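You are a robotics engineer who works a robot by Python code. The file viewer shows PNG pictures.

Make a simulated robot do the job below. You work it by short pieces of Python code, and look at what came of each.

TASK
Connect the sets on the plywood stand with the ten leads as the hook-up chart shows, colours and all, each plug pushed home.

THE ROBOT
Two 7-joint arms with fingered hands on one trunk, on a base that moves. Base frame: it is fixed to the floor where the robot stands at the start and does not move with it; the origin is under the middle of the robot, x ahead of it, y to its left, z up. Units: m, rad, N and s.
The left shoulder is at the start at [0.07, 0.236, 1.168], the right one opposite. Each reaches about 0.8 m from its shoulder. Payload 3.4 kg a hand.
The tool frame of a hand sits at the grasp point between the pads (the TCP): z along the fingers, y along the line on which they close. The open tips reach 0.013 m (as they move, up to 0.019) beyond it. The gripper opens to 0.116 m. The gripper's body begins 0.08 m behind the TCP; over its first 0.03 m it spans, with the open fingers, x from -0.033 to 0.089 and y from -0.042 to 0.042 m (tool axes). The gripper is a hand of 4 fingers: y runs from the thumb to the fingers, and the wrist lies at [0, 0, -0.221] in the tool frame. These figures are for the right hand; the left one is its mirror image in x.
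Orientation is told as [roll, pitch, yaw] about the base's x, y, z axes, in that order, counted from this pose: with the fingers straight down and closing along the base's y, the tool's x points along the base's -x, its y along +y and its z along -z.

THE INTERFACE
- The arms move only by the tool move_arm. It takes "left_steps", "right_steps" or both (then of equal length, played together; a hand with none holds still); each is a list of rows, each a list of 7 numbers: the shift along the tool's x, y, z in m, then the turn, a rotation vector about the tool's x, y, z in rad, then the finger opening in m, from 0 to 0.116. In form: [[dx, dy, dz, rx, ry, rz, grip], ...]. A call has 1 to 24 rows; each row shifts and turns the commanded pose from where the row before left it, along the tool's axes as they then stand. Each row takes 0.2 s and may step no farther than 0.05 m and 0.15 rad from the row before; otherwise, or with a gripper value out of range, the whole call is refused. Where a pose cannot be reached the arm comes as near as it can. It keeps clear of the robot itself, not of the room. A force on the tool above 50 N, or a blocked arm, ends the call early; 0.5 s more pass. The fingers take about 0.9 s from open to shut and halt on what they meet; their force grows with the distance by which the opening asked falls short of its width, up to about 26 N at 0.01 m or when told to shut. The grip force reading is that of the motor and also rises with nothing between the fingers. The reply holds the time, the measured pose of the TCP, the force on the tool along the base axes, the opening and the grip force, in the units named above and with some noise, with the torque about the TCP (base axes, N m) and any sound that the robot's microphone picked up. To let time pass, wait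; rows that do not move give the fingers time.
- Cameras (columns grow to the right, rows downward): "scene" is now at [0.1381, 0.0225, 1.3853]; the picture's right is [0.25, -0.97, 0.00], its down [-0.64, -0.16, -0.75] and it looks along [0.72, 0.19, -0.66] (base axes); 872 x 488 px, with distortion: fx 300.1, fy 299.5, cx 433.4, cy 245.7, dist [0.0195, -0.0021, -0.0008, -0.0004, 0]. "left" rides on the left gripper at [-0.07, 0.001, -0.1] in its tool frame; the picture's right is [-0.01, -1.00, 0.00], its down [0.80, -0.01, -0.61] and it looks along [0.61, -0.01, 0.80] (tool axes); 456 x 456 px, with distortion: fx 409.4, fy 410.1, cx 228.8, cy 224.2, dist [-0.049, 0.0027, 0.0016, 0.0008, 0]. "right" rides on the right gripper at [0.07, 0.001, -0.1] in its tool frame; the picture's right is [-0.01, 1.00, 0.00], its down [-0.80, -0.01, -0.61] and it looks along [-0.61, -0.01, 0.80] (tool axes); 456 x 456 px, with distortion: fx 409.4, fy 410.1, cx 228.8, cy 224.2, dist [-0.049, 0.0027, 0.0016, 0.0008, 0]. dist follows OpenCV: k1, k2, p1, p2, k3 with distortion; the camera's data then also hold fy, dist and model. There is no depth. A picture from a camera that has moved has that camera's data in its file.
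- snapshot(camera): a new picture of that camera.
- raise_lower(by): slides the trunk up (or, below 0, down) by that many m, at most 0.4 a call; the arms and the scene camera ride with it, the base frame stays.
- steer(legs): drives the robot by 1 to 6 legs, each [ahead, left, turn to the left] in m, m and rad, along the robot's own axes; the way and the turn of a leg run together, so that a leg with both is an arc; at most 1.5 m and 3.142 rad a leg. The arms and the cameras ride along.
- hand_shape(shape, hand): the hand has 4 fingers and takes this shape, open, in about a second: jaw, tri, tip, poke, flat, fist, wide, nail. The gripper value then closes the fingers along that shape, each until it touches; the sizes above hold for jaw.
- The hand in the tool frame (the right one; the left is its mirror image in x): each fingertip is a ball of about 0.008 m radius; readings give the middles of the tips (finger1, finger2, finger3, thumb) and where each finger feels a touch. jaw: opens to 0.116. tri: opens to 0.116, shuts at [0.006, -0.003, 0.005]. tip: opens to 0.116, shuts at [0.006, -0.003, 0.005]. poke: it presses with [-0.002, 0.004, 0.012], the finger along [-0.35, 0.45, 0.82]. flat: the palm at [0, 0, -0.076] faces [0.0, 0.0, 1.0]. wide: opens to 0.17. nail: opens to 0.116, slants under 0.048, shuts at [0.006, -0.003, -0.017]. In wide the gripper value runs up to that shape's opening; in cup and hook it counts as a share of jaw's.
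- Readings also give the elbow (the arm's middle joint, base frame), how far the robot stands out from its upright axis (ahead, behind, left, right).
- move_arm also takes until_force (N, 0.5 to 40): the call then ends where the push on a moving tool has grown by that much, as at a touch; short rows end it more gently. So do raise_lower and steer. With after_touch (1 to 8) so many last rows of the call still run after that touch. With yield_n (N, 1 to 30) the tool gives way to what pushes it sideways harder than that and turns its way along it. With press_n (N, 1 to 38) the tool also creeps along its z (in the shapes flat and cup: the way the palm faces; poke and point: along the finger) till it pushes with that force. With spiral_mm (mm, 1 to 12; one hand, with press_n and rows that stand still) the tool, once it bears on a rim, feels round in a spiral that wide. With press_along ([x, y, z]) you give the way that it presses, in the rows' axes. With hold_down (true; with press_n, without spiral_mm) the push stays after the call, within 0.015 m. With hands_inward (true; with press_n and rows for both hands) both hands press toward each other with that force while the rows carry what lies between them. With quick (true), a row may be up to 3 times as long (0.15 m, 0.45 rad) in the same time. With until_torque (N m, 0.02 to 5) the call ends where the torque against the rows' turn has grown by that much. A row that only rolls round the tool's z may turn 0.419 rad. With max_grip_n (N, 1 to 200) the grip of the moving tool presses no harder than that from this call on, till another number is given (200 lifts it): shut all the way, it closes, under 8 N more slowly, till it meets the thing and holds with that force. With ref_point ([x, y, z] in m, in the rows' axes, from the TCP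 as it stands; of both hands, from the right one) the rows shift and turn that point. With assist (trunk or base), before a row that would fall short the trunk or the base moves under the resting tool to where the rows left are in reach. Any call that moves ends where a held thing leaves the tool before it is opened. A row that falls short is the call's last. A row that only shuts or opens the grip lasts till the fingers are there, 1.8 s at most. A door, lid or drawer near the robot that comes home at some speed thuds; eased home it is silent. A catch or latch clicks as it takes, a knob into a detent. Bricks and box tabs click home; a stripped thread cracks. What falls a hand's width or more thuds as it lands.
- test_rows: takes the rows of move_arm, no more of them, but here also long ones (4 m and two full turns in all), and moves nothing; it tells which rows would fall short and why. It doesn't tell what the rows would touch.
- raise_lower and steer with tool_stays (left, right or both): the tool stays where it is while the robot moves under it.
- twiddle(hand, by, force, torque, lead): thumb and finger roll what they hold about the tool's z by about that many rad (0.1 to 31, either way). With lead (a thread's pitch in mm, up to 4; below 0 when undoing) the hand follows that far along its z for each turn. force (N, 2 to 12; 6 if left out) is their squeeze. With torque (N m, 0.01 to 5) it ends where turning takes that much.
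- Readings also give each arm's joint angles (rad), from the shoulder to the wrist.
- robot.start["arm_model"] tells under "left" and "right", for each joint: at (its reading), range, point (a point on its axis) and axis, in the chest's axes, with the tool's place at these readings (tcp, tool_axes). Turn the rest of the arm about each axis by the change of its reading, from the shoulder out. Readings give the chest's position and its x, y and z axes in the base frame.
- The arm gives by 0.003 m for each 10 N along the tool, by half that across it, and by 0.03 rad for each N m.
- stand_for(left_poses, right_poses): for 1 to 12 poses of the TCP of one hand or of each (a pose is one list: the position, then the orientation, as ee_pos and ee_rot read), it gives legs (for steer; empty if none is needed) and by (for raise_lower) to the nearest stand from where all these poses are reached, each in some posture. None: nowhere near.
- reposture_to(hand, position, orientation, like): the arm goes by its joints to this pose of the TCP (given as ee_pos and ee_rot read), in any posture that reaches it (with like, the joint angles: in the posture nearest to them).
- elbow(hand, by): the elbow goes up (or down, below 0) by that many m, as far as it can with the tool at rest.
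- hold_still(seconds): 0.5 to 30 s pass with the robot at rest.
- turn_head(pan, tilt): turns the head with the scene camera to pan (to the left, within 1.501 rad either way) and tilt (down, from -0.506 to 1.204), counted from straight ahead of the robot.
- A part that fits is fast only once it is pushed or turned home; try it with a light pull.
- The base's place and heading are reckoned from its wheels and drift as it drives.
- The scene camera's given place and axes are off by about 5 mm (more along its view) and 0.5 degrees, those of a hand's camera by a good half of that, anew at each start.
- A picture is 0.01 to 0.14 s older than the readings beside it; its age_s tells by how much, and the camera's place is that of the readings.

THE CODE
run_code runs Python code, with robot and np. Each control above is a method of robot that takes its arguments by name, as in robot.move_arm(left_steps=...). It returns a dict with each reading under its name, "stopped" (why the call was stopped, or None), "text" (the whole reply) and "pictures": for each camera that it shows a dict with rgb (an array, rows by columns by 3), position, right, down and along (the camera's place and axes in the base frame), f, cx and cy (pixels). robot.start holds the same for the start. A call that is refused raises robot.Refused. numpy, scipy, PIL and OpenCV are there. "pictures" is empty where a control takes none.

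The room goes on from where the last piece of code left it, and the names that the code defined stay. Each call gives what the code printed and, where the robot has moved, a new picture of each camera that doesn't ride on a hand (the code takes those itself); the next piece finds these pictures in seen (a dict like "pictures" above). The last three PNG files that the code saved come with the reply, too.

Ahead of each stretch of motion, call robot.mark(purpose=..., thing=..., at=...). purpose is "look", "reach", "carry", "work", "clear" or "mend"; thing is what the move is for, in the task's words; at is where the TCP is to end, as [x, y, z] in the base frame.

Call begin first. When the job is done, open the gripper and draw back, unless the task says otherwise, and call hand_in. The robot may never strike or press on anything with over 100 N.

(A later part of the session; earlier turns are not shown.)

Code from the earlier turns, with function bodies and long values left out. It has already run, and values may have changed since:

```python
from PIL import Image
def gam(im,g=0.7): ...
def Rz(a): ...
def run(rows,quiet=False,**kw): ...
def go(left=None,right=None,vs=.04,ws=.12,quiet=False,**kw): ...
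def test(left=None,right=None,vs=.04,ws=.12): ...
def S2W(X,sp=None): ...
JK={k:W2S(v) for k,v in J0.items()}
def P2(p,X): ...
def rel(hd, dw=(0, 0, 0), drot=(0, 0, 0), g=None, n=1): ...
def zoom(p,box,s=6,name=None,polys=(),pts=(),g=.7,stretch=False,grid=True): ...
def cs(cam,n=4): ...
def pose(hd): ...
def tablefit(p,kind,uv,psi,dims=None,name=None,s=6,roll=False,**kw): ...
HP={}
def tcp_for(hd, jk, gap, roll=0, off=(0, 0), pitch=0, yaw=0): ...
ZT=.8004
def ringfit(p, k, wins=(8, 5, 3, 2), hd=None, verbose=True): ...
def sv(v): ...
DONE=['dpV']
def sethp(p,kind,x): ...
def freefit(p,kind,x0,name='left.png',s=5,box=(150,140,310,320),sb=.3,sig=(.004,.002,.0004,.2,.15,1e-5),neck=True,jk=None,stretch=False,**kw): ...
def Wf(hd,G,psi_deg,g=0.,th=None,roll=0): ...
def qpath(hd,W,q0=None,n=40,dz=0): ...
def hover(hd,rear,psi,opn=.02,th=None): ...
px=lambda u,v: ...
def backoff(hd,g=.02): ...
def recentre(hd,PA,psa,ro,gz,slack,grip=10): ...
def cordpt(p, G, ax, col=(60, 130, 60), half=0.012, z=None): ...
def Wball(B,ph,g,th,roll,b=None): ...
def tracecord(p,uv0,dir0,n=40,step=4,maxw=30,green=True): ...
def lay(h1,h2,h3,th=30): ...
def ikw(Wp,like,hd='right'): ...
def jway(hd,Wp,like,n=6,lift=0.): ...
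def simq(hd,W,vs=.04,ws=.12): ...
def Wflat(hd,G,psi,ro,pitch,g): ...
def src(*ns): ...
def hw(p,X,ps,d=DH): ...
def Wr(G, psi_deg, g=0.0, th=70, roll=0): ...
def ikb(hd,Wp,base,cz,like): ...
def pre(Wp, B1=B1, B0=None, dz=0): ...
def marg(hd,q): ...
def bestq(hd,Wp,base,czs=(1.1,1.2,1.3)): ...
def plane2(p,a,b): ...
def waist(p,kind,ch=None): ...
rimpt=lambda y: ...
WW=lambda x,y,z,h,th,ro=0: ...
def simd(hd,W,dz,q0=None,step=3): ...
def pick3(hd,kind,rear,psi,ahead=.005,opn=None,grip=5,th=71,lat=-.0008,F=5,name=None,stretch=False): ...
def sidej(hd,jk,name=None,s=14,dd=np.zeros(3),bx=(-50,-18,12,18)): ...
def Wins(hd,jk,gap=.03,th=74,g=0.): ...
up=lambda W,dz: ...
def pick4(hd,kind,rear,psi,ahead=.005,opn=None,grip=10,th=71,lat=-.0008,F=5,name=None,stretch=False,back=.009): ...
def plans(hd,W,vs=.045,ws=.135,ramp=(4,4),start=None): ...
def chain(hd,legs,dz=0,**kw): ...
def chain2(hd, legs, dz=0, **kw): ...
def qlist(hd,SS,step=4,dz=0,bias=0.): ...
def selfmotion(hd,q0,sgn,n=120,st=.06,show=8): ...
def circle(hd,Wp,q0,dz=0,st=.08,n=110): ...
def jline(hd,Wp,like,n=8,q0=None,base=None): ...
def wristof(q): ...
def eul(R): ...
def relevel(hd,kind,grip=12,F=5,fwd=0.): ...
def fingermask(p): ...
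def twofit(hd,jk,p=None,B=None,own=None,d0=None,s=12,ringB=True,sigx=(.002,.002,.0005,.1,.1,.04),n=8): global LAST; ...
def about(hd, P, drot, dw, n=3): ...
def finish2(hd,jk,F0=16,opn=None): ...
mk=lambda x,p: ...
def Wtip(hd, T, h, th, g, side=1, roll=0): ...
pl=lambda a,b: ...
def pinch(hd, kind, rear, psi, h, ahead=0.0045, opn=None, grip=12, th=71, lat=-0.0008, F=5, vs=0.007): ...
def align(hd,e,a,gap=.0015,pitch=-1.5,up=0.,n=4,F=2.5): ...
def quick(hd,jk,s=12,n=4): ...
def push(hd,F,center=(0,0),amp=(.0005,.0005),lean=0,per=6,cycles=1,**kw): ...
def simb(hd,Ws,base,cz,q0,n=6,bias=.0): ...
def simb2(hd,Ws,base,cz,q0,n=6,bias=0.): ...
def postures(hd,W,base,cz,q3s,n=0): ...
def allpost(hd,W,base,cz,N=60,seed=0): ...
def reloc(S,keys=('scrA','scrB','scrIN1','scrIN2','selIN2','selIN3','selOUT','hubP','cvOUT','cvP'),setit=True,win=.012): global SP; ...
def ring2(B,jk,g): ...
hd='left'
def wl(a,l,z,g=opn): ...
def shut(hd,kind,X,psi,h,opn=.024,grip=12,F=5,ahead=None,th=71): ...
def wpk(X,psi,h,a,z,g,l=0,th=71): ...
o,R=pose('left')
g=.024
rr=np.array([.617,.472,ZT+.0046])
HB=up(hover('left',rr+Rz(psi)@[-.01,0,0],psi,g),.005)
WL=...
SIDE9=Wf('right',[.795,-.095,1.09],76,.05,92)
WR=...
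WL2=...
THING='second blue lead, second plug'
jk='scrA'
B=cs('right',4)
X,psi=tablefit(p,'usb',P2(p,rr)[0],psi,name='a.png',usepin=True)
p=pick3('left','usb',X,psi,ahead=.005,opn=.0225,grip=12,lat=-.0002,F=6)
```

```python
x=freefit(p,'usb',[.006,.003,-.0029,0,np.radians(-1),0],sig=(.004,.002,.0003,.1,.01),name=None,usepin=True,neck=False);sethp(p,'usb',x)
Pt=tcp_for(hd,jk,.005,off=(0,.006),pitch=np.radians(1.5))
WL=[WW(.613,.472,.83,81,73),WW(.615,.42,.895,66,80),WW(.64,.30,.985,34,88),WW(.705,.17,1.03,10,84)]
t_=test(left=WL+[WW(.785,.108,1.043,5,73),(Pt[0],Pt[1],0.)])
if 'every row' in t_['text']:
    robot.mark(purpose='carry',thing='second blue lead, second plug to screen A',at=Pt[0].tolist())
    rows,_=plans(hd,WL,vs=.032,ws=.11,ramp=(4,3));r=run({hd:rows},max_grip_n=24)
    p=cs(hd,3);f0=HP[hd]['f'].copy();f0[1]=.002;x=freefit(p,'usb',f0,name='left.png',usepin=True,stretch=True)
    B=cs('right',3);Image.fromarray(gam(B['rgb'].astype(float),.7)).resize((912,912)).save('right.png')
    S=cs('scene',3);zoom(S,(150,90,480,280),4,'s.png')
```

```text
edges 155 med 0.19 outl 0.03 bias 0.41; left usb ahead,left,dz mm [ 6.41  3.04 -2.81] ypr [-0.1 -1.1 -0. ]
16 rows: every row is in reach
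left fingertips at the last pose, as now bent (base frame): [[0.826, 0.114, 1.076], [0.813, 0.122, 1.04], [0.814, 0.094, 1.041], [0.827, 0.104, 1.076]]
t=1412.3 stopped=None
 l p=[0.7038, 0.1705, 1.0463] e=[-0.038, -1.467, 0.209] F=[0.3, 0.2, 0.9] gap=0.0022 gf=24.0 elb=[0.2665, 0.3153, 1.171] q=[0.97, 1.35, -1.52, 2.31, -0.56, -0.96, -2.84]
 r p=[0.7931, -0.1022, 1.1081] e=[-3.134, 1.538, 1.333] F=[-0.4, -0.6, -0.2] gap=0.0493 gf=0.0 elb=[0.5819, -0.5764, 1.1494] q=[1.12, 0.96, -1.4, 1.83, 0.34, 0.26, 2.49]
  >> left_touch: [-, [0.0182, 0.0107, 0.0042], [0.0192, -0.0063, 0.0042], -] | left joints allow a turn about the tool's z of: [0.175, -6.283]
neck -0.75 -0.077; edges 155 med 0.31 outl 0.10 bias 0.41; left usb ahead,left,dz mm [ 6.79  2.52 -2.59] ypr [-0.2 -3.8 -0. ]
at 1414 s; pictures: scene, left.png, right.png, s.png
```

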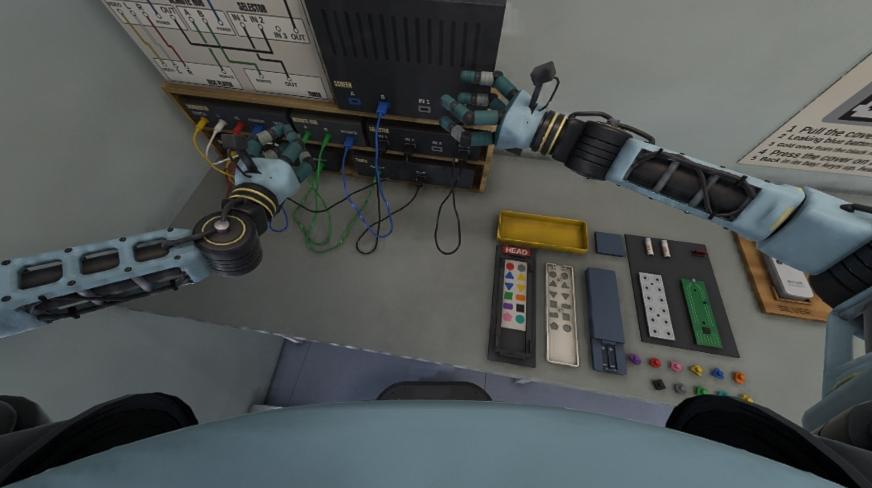

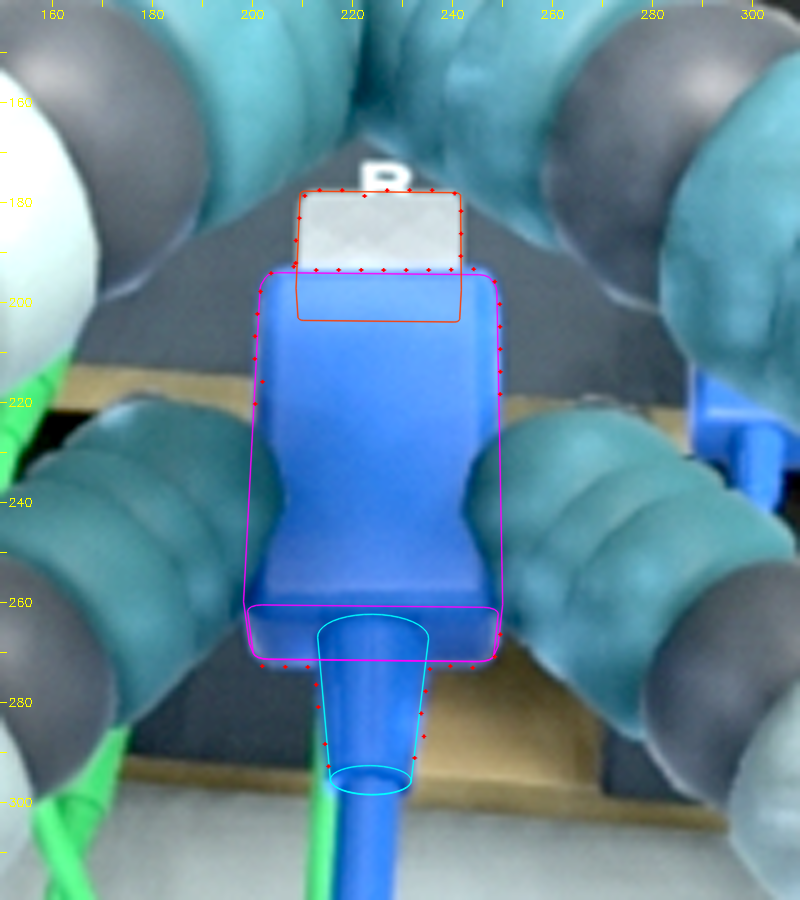

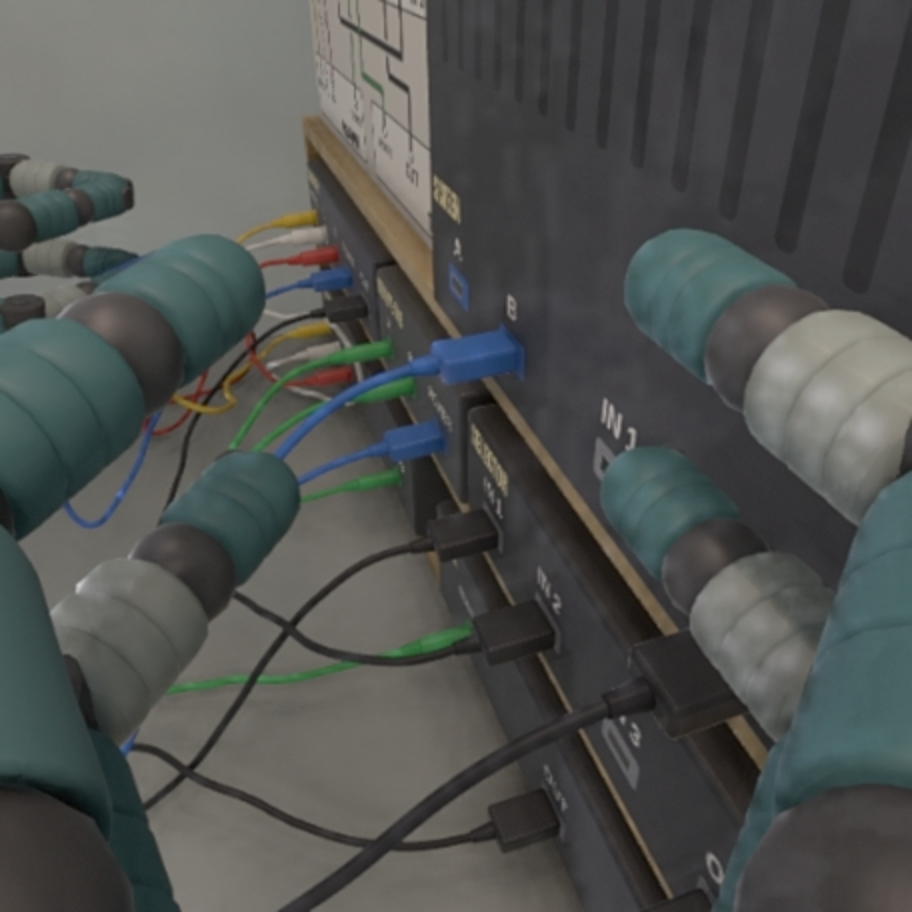

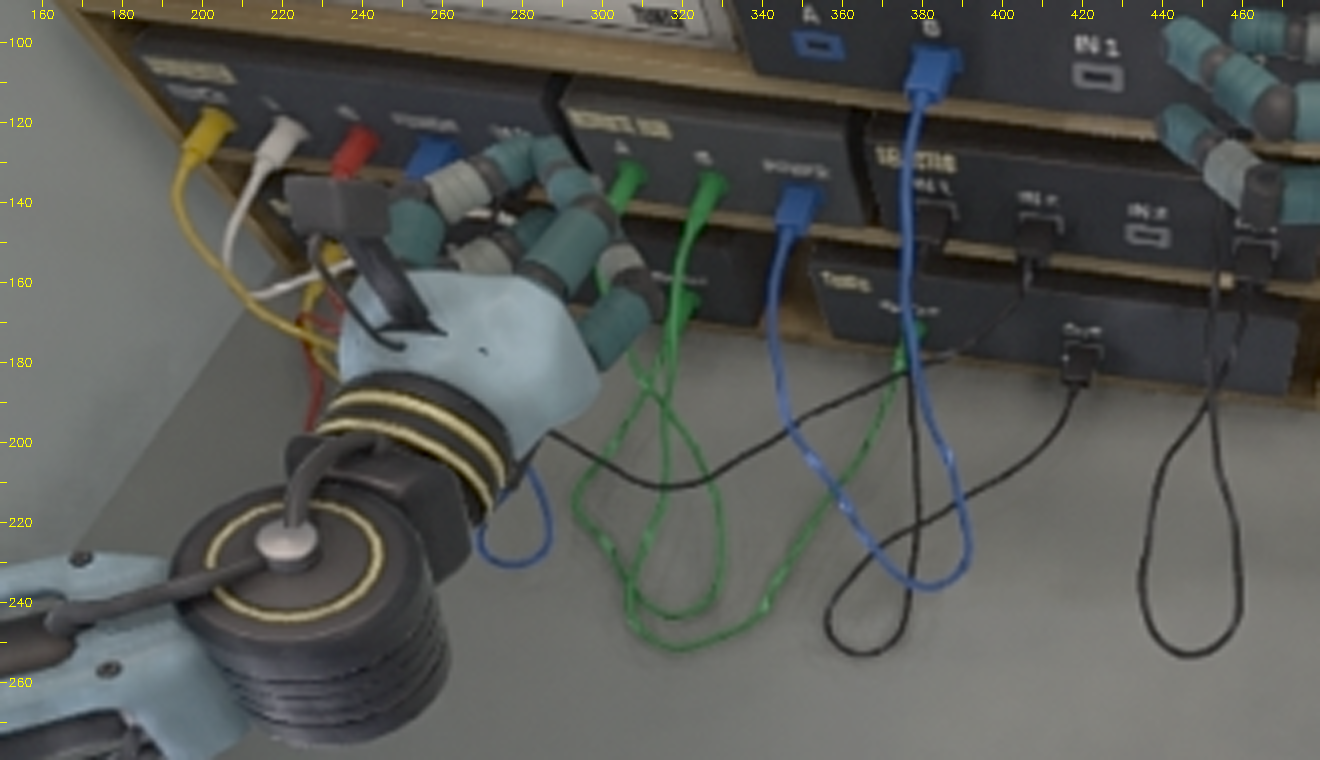

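```python
sethp(p,'usb',x)
Pt=tcp_for(hd,jk,.005,off=(0,.006),pitch=np.radians(-1))
rows,_=plans(hd,[WW(.785,.108,1.043,5,73),(Pt[0],Pt[1],0.)],vs=.025,ws=.1,ramp=(2,4))
print(len(rows),Pt[0])
r=run({hd:rows})
p=cs(hd,3);x=freefit(p,'usb',HP[hd]['f'],name=None,usepin=True);print(x)
B=cs('right',8)
c=P2(B,S2W(JK[jk]))[0];print(c)
a_=zoom(B,(c[0]-70,c[1]-40,c[0]+30,c[1]+40),9,'a.png',grid=False,stretch=99.7)
b_=zoom(p,(160,130,300,260),7,'b.png',stretch=99)
```

```text
9 [0.8187 0.1053 1.0598]
t=1416.7 stopped=None
 l p=[0.8163, 0.1065, 1.0613] e=[0.004, -1.21, 0.08] F=[1.0, -0.2, -0.2] gap=0.0022 gf=23.8 elb=[0.393, 0.2821, 1.2354] q=[1.71, 0.9, -2.0, 1.99, 0.15, -0.87, -3.01]
 r p=[0.7932, -0.1025, 1.1082] e=[-3.132, 1.537, 1.334] F=[0.0, 0.3, 0.6] gap=0.0493 gf=0.0 elb=[0.5819, -0.5764, 1.1494] q=[1.12, 0.96, -1.39, 1.84, 0.33, 0.26, 2.5]
  >> left_touch: [-, [0.0187, 0.0116, 0.0044], [0.0187, -0.0049, 0.0039], -] | left joints allow a turn about the tool's z of: [0.524, -6.283]
neck -2.75 -0.047; edges 146 med 0.32 outl 0.09 bias 0.23; left usb ahead,left,dz mm [ 6.74  2.47 -2.66] ypr [-0.6 -7.1 -0. ]
[ 0.0067  0.0025 -0.0027 -0.01   -0.1242 -0.    ]
[231.0312 143.6323]
at 1417 s; pictures: scene, a.png, b.png
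```

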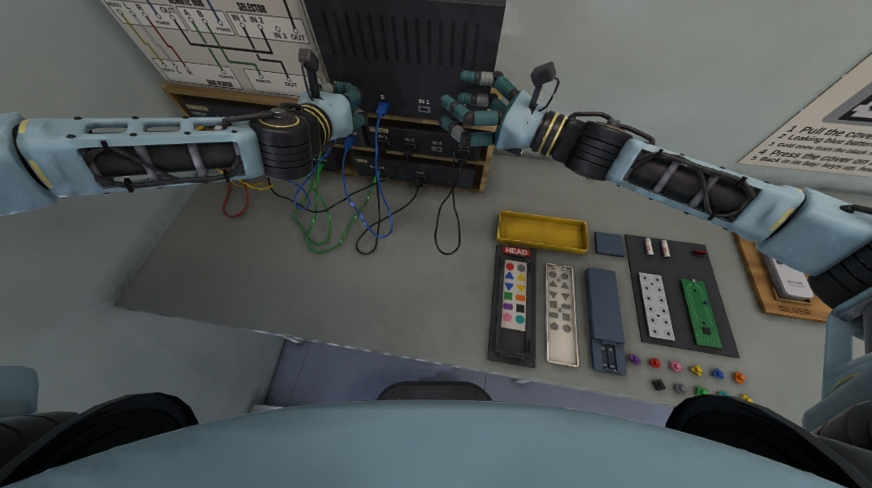

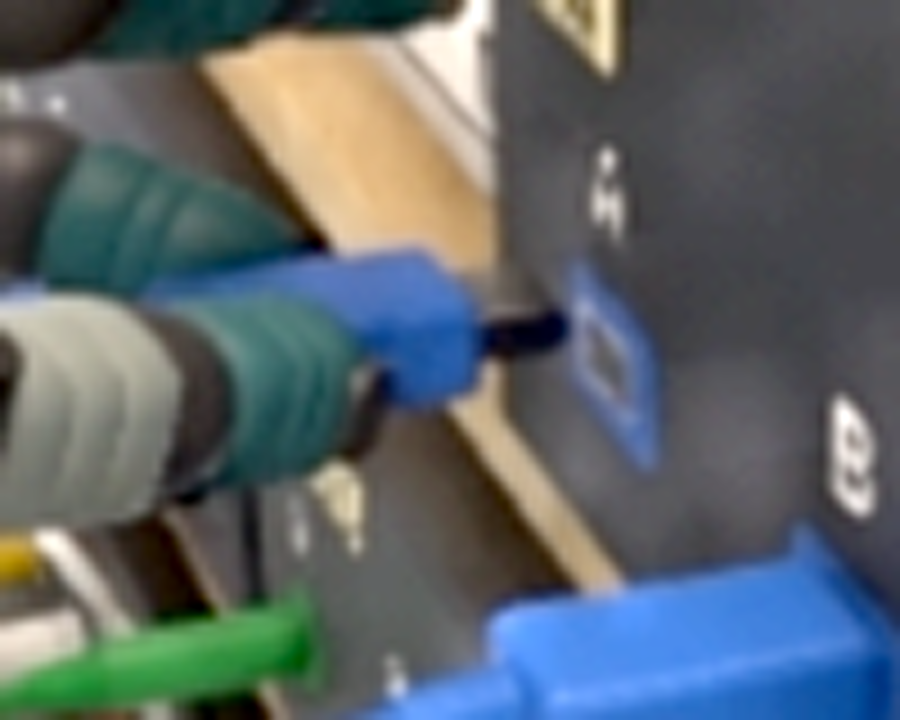

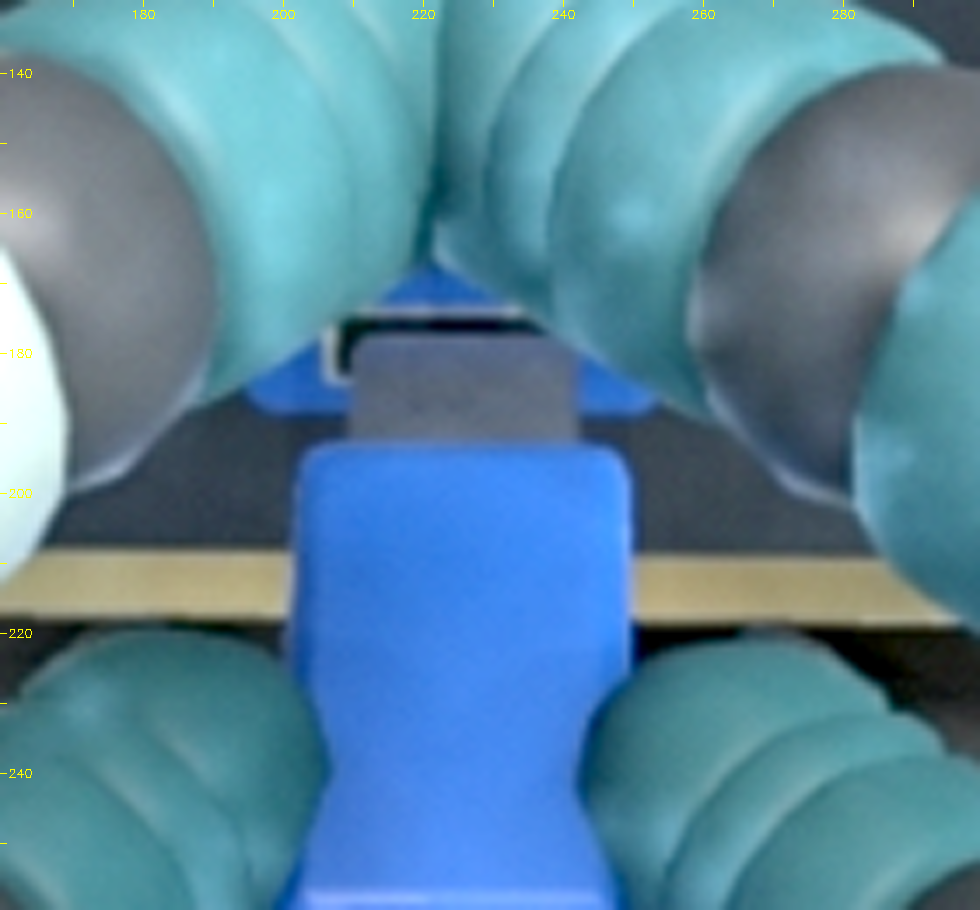

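```python
sethp(p,'usb',x)
rb=ring2(B,jk,ringfit(B,jk,wins=(6,4,2),verbose=False))
HP[hd]['f'][4]=np.radians(-4)
e,a,dl=twofit(hd,jk,p,B,own=(224.0,np.nan),d0=(0,0,0),ringB=rb,sigx=(.002,.002,.0005,.1,.015,.005),usepin=True)
print(e,np.degrees(a),dl)
```

```text
edges 159 med 0.30 outl 0.05 bias 0.36; nB 11 ringB [-2.6922 -1.0238] ring own [224.  nan] 
 in hand [ 6.66  2.46 -2.56] [-0.5 -3.8 -0. ] delta [-1.65 89.12 -0.24] 
 TIP-JACK (in,left,up) [-8.3  87.4   5.67] ypr [-0.2 -1.1  0.1]
[-0.0083  0.0874  0.0057] [-0.2047 -1.0648  0.1261] [-0.0016  0.0891 -0.0002]
at 1417 s; pictures: right.png, left.png
```

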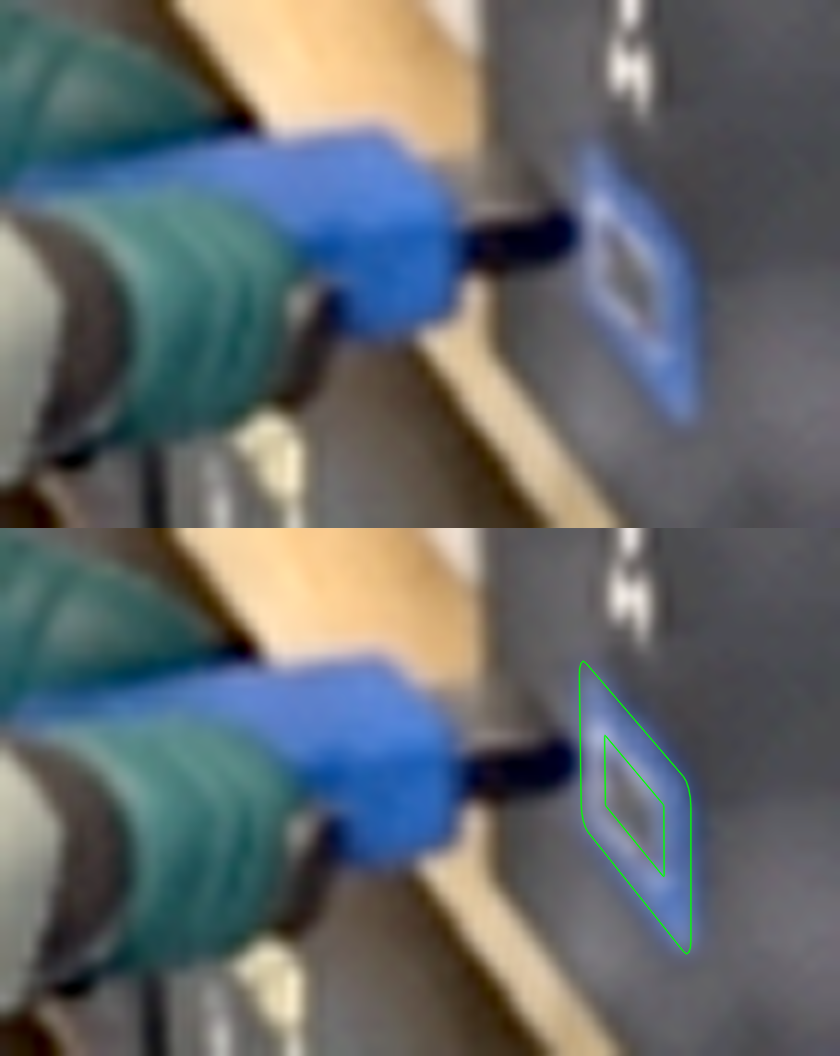

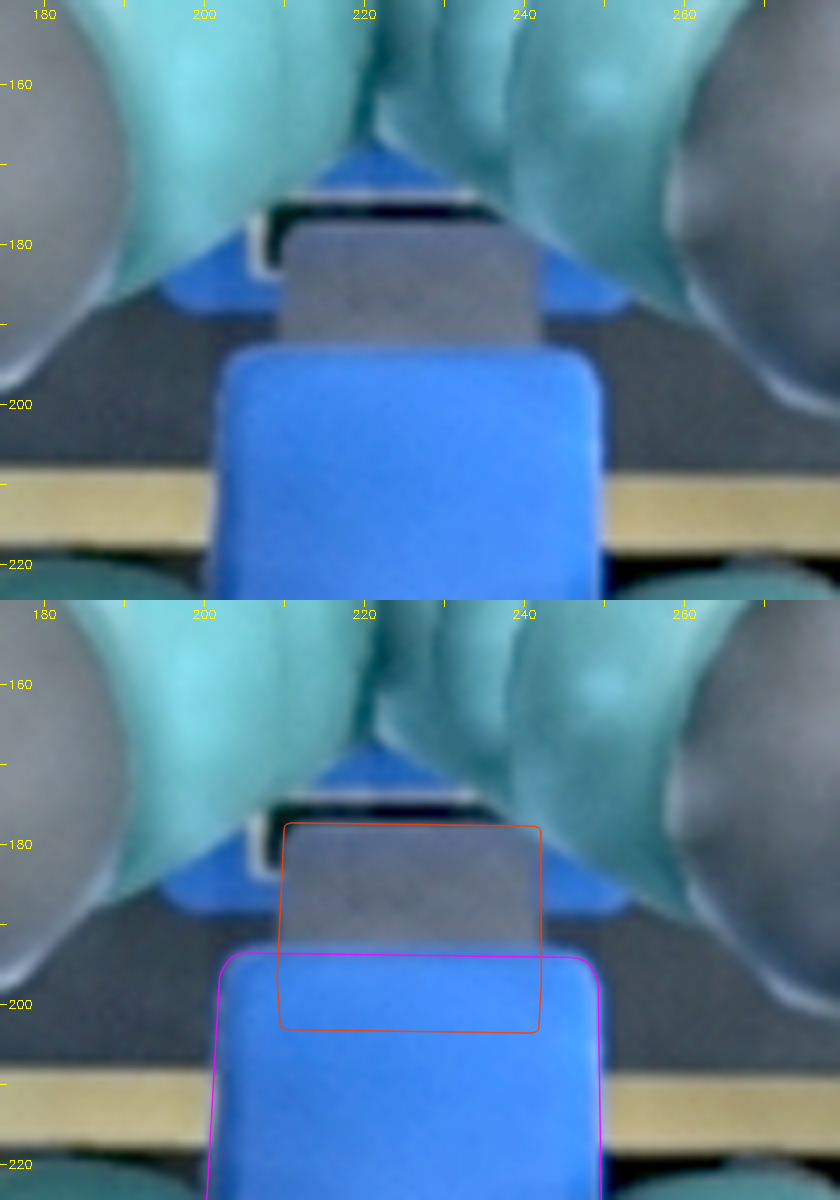

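```python
c0=P2(p,S2W(JK[jk]))[0];print(c0)
HP[hd]['f']=np.array(x);HP[hd]['f'][4]=np.radians(-4)
e,a,dl=twofit(hd,jk,p,B,own=(224.0-c0[0],np.nan),d0=(0,0,0),ringB=rb,sigx=(.002,.002,.0005,.1,.015,.005),usepin=True)
print(e,np.degrees(a),dl)
```

```text
[222.0474 177.0701]
edges 207 med 0.35 outl 0.08 bias 0.23; nB 59 ringB [-2.6922 -1.0238] ring own [1.9526    nan] 
 in hand [ 6.87  2.46 -2.28] [-0.5 -4.2 -0. ] delta [-0.18  0.77  0.73] 
 TIP-JACK (in,left,up) [-7.03 -0.97  7.12] ypr [-0.2 -1.5  0.1]
[-0.007  -0.001   0.0071] [-0.2351 -1.4694  0.0807] [-0.0002  0.0008  0.0007]
at 1417 s; pictures: right.png, left.png
```

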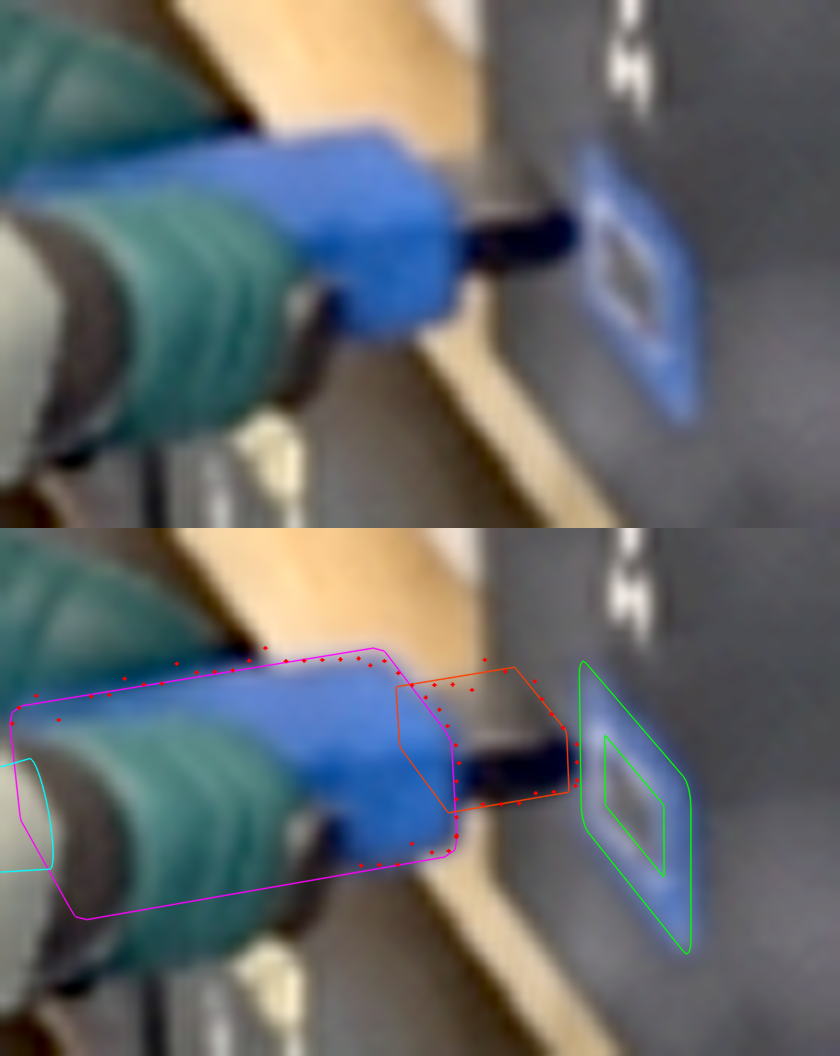

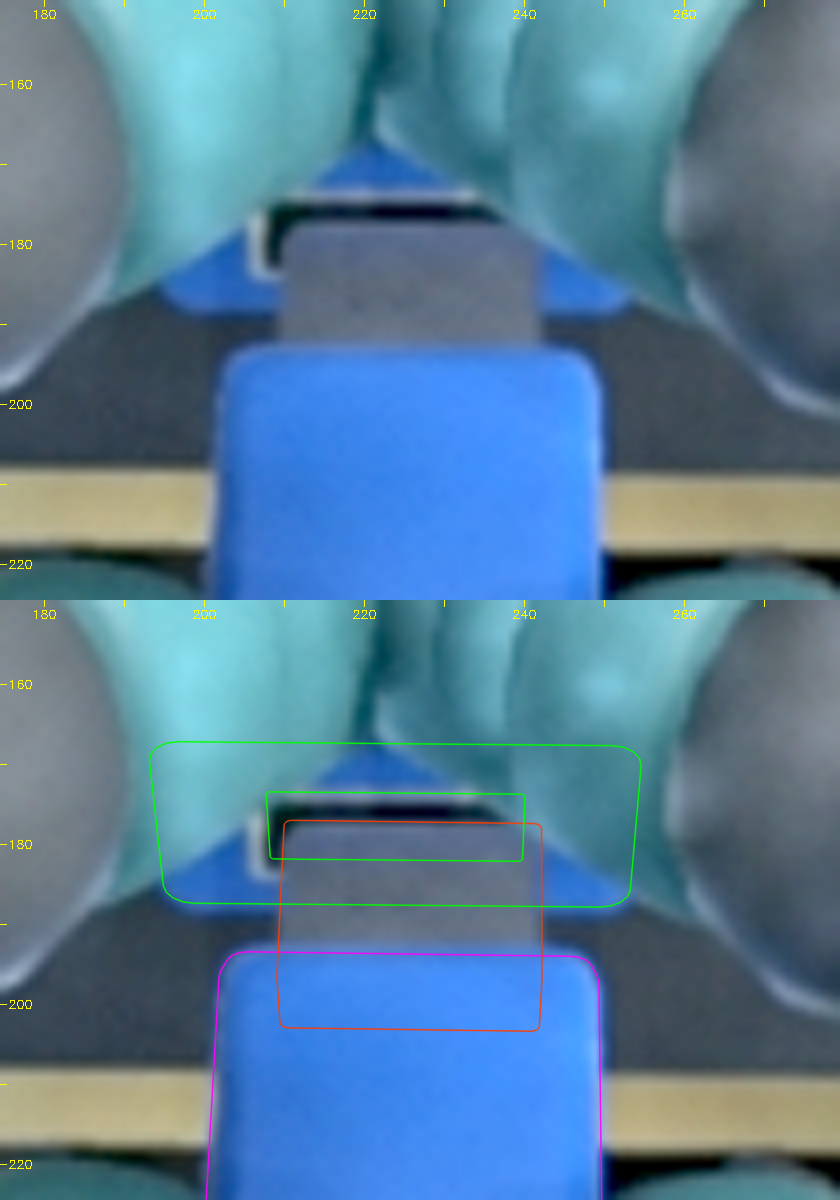

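```python
robot.mark(purpose='work',thing=THING,at=tcp_for(hd,jk,-.012)[0].tolist())
align(hd,e,a,gap=.0018,pitch=-1.5)
p=cs(hd,3);B=cs('right',8)
rb=ring2(B,jk,ringfit(B,jk,wins=(6,4,2),verbose=False))
c1=P2(p,S2W(JK[jk]))[0];print(c1)
e,a,dl=twofit(hd,jk,p,B,own=(224.0-c0[0],np.nan),d0=dl,ringB=rb,sigx=(.002,.002,.0005,.1,.015,.005),usepin=True)
print(e,a,dl)
```

```text
1418.1 [0.4, 0.0, 0.1] []
[222.3223 179.0754]
edges 214 med 0.37 outl 0.06 bias 0.19; nB 60 ringB [-4.6927 -1.4924] ring own [1.9526    nan] 
 in hand [ 7.11  2.45 -2.05] [-0.6 -4.  -0.1] delta [-0.06  0.74  0.6 ] 
 TIP-JACK (in,left,up) [-1.66 -0.79  1.4 ] ypr [-0.4 -1.4 -0. ]
[-0.0017 -0.0008  0.0014] [-0.0062 -0.0248 -0.0005] [-0.0001  0.0007  0.0006]
at 1418 s; pictures: scene, right.png, left.png
```

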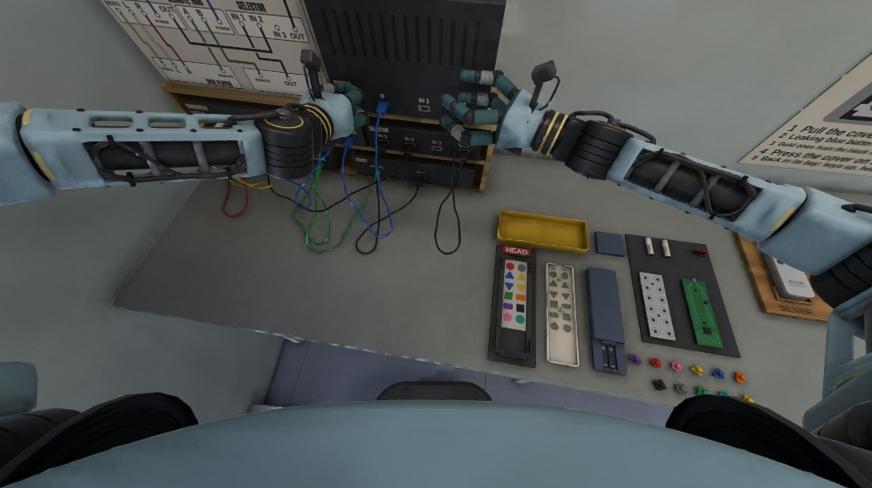

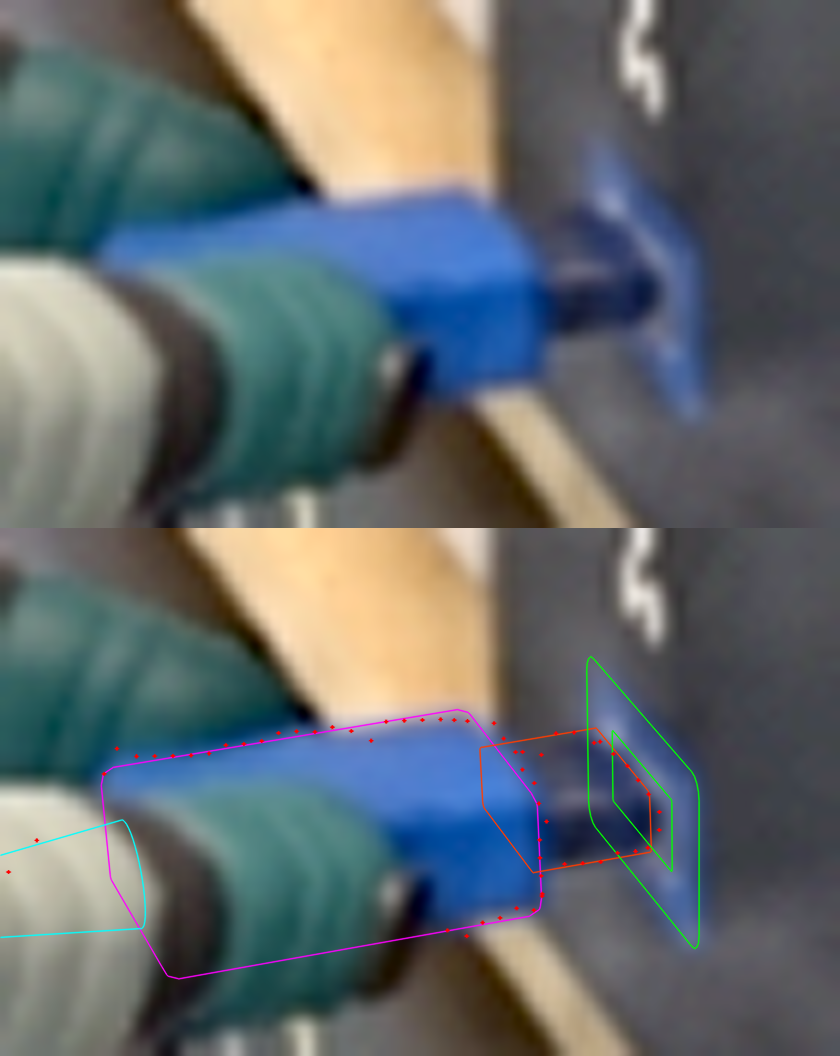

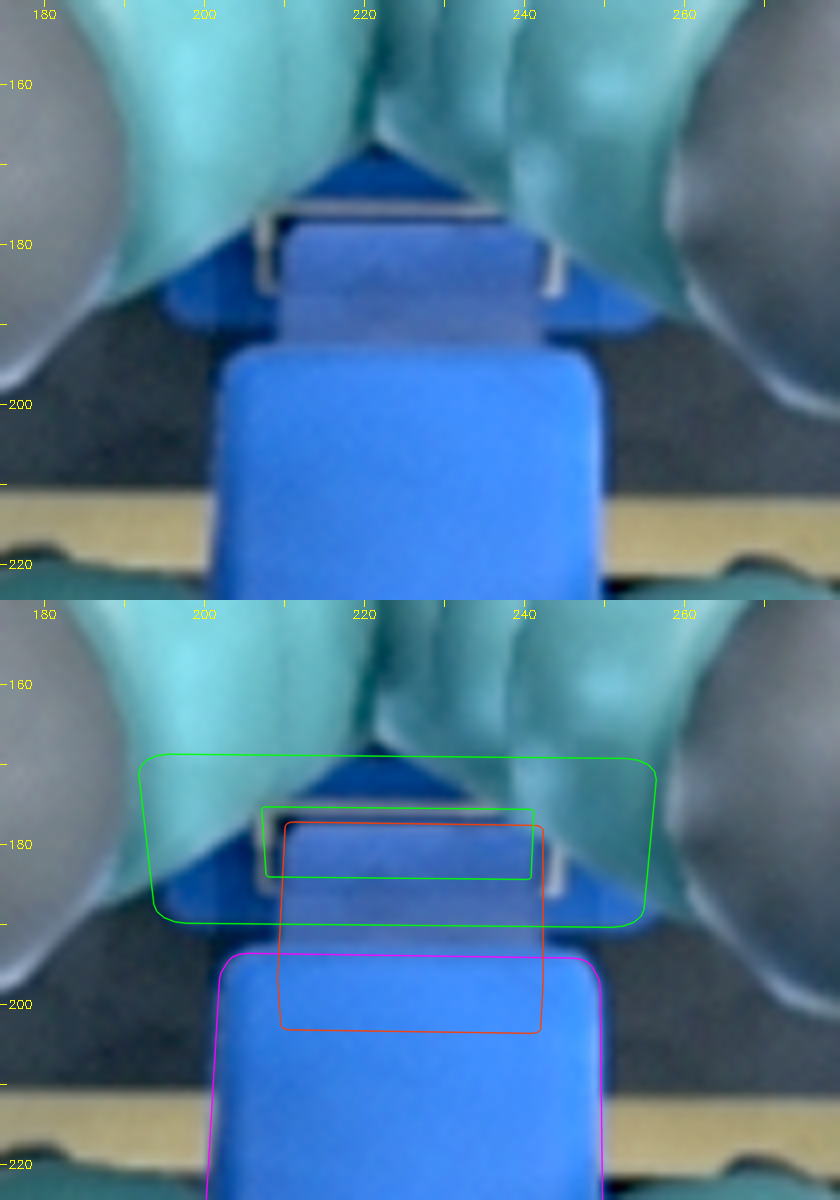

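```python
r=run({hd:rel(hd,sv([.0015,.0001,-.0011]),n=2)},until_force=2.5,quiet=True);print(r['t'],r['left_wrist_force'])
push(hd,3.5,amp=(.0006,.0006),per=8)
p,B=quick(hd,jk)
```

```text
1418.9 [-0.6, -0.3, 0.1]
1420.8 F [-3.  -0.3 -0.4] dG [ 1.4 -0.4  0.7] None [None, [0.0181, 0.0118, 0.0046], [0.019, -0.0058, 0.0038], None] []
at 1421 s; pictures: scene, a.png
```

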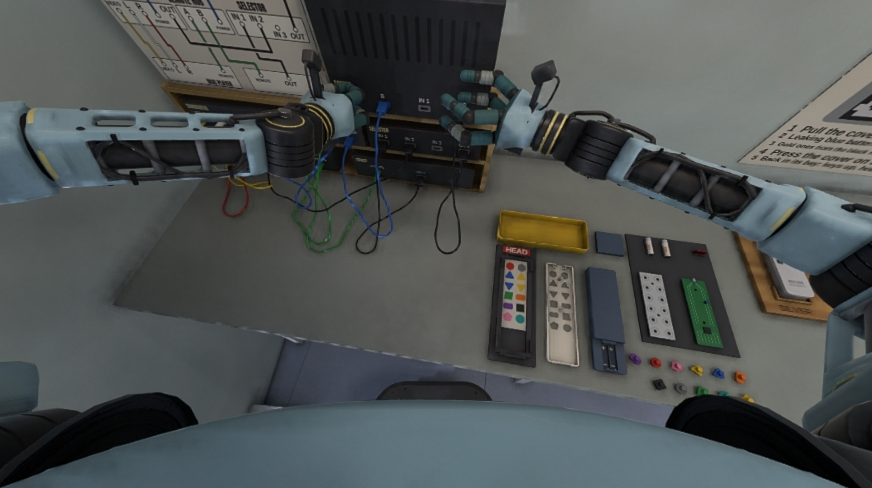

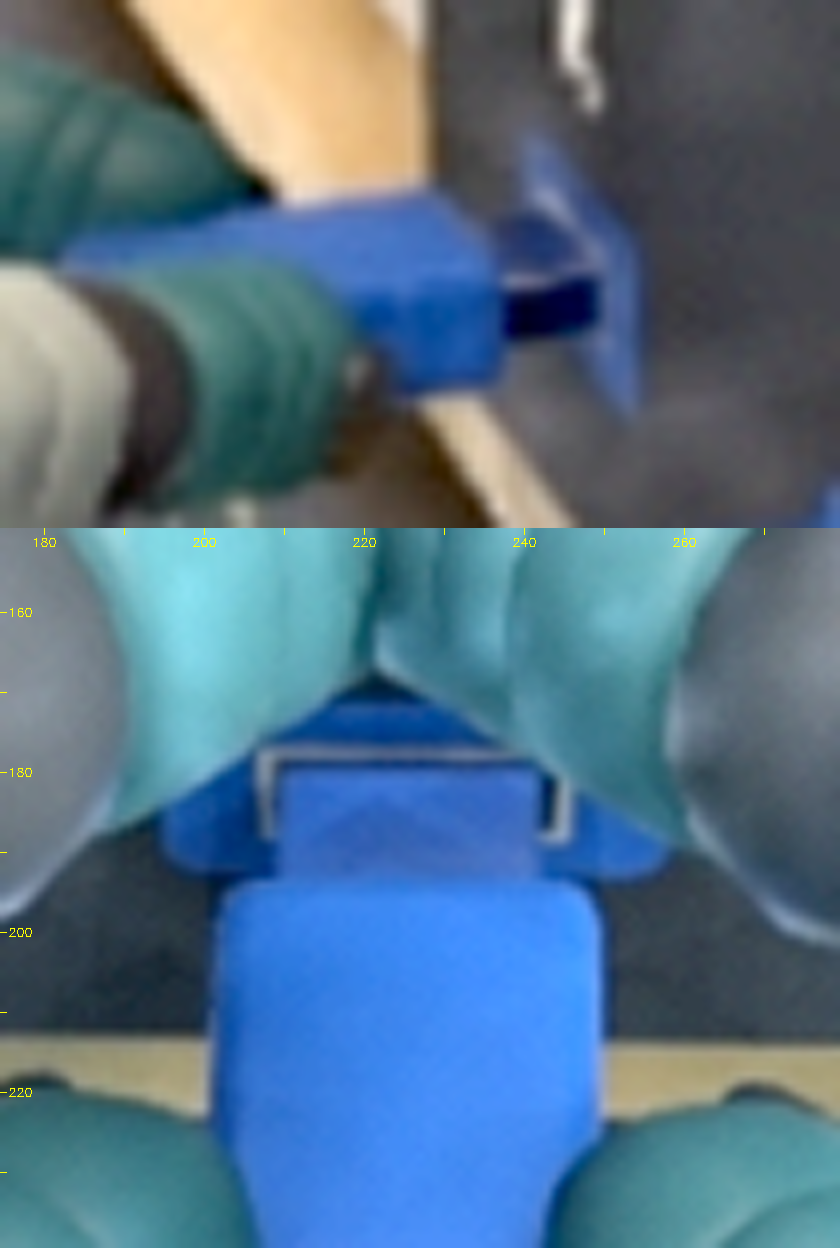

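```python
r=push(hd,8,lean=4)
if not r.get('heard'): r=push(hd,11,lean=8)
p,B=quick(hd,jk)
```

```text
1422.4 F [-6.3 -0.3  0.5] dG [ 1.7 -0.1 -0.9] None [None, [0.0178, 0.0109, 0.0044], [0.0188, -0.0054, 0.0043], None] []
1424.0 F [-11.9  -0.4  -2.2] dG [ 1.9  1.3 -1. ] None [None, [0.0189, 0.0104, 0.0038], [0.0193, -0.0052, 0.0036], None] []
at 1424 s; pictures: scene, a.png
```

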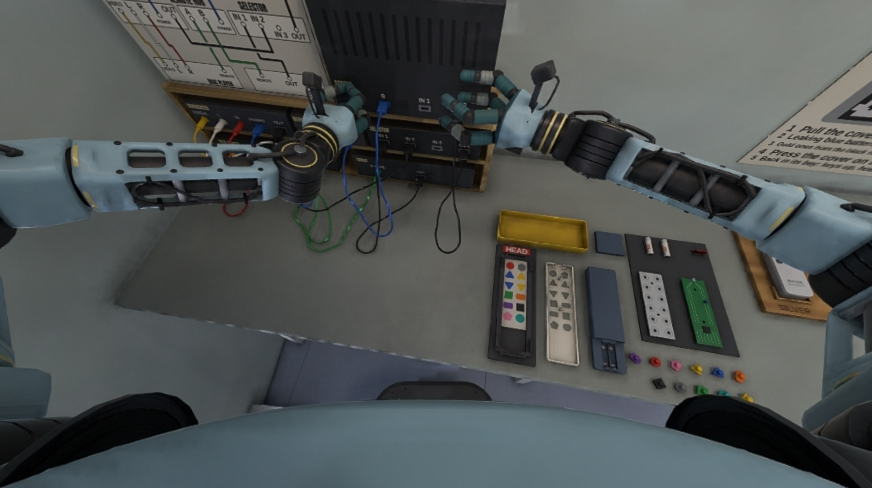

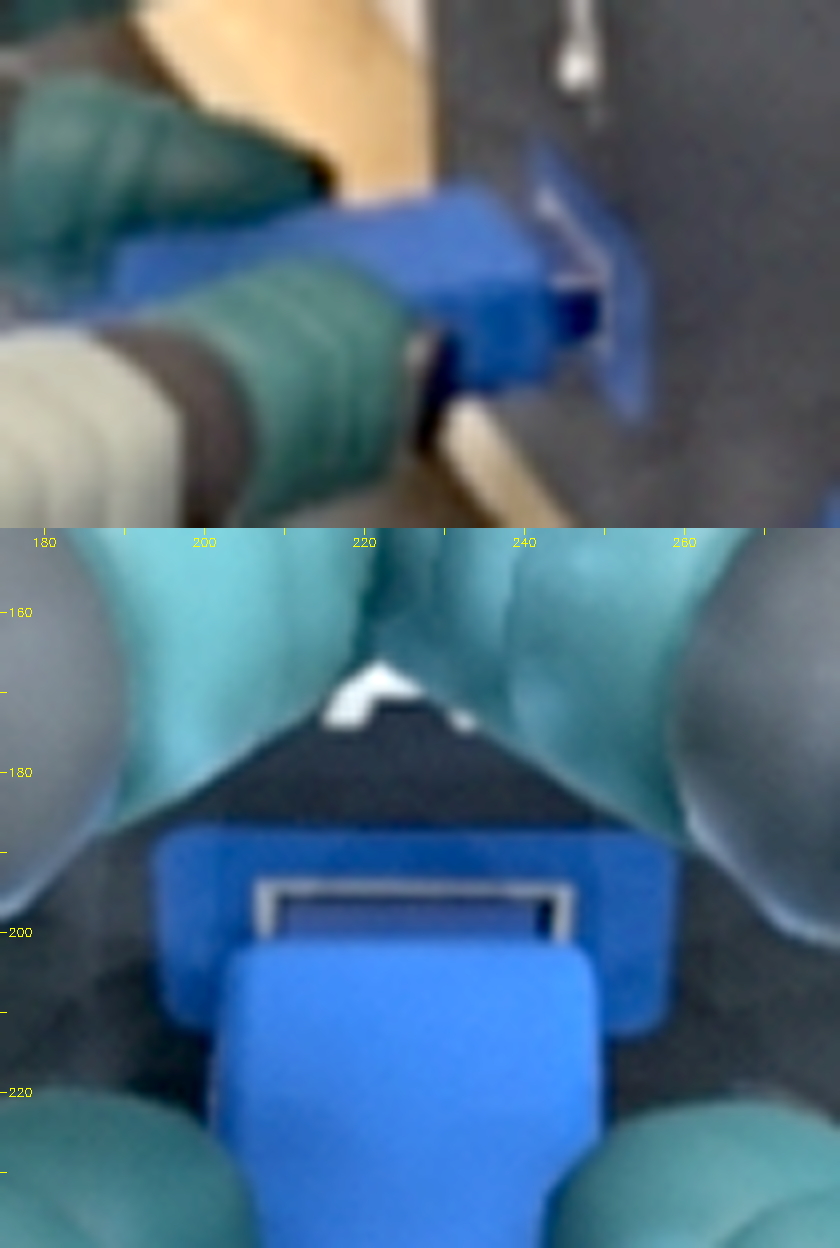

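```python
r=push(hd,17,lean=3,max_grip_n=200)
p,B=quick(hd,jk)
```

```text
1425.6 F [-14.3   0.2  -0.9] dG [ 5.5 -0.7  1. ] snap [None, [0.0178, 0.0111, 0.0039], [0.0194, -0.0067, 0.0033], None] []
at 1426 s; pictures: scene, a.png
```

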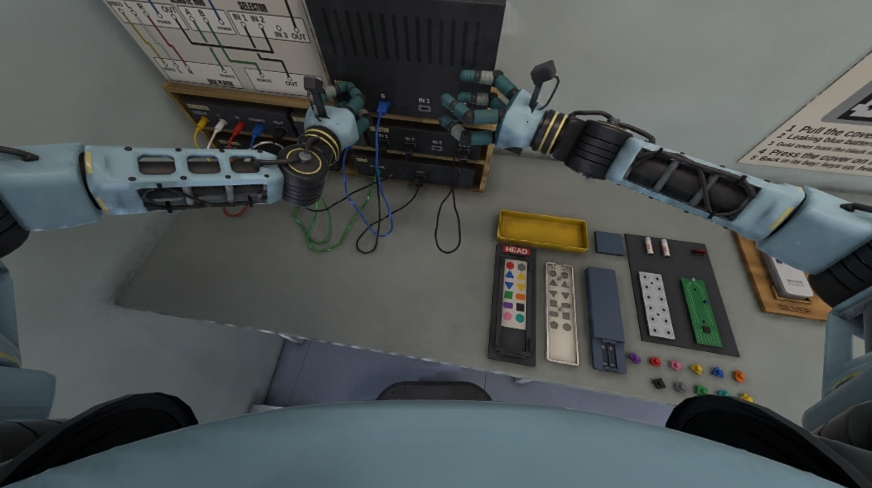

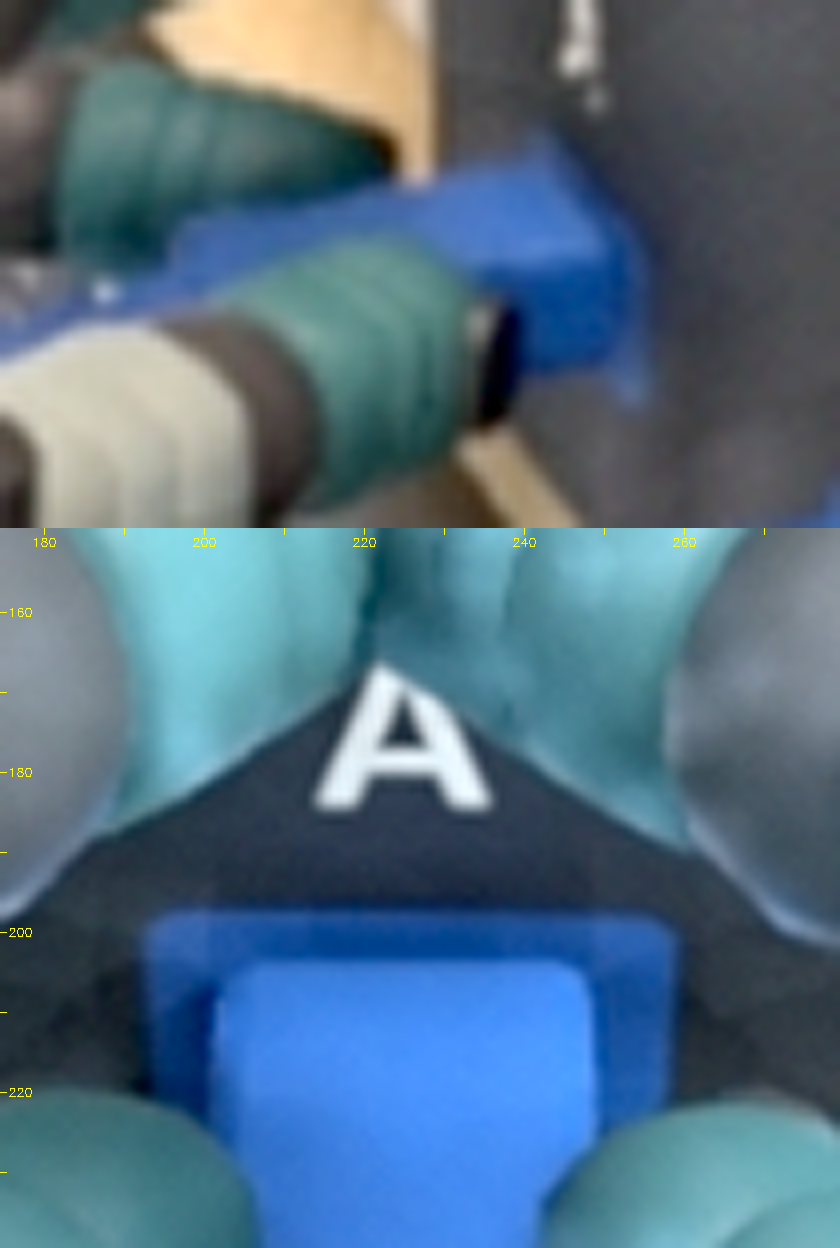

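```python
p=finish2(hd,jk,16,opn=.023)
print(DONE)
```

```text
pull (in,left,up) N [-0.1 -1.1 -0.1] None
pull (in,left,up) N [ 2.9 -1.8 -0.4] None
None 1429.1
['dpV', 'cvV', 'dpL', 'cvL', 'dpR', 'cvR', 'dpRem', 'hubA', 'hubB', 'tuRem', 'tuOUT', 'selIN1', 'selOUT', 'scrIN2', 'cvOUT', 'selIN2', 'hubP', 'scrB', 'cvP']
at 1429 s; pictures: scene, left.png
```

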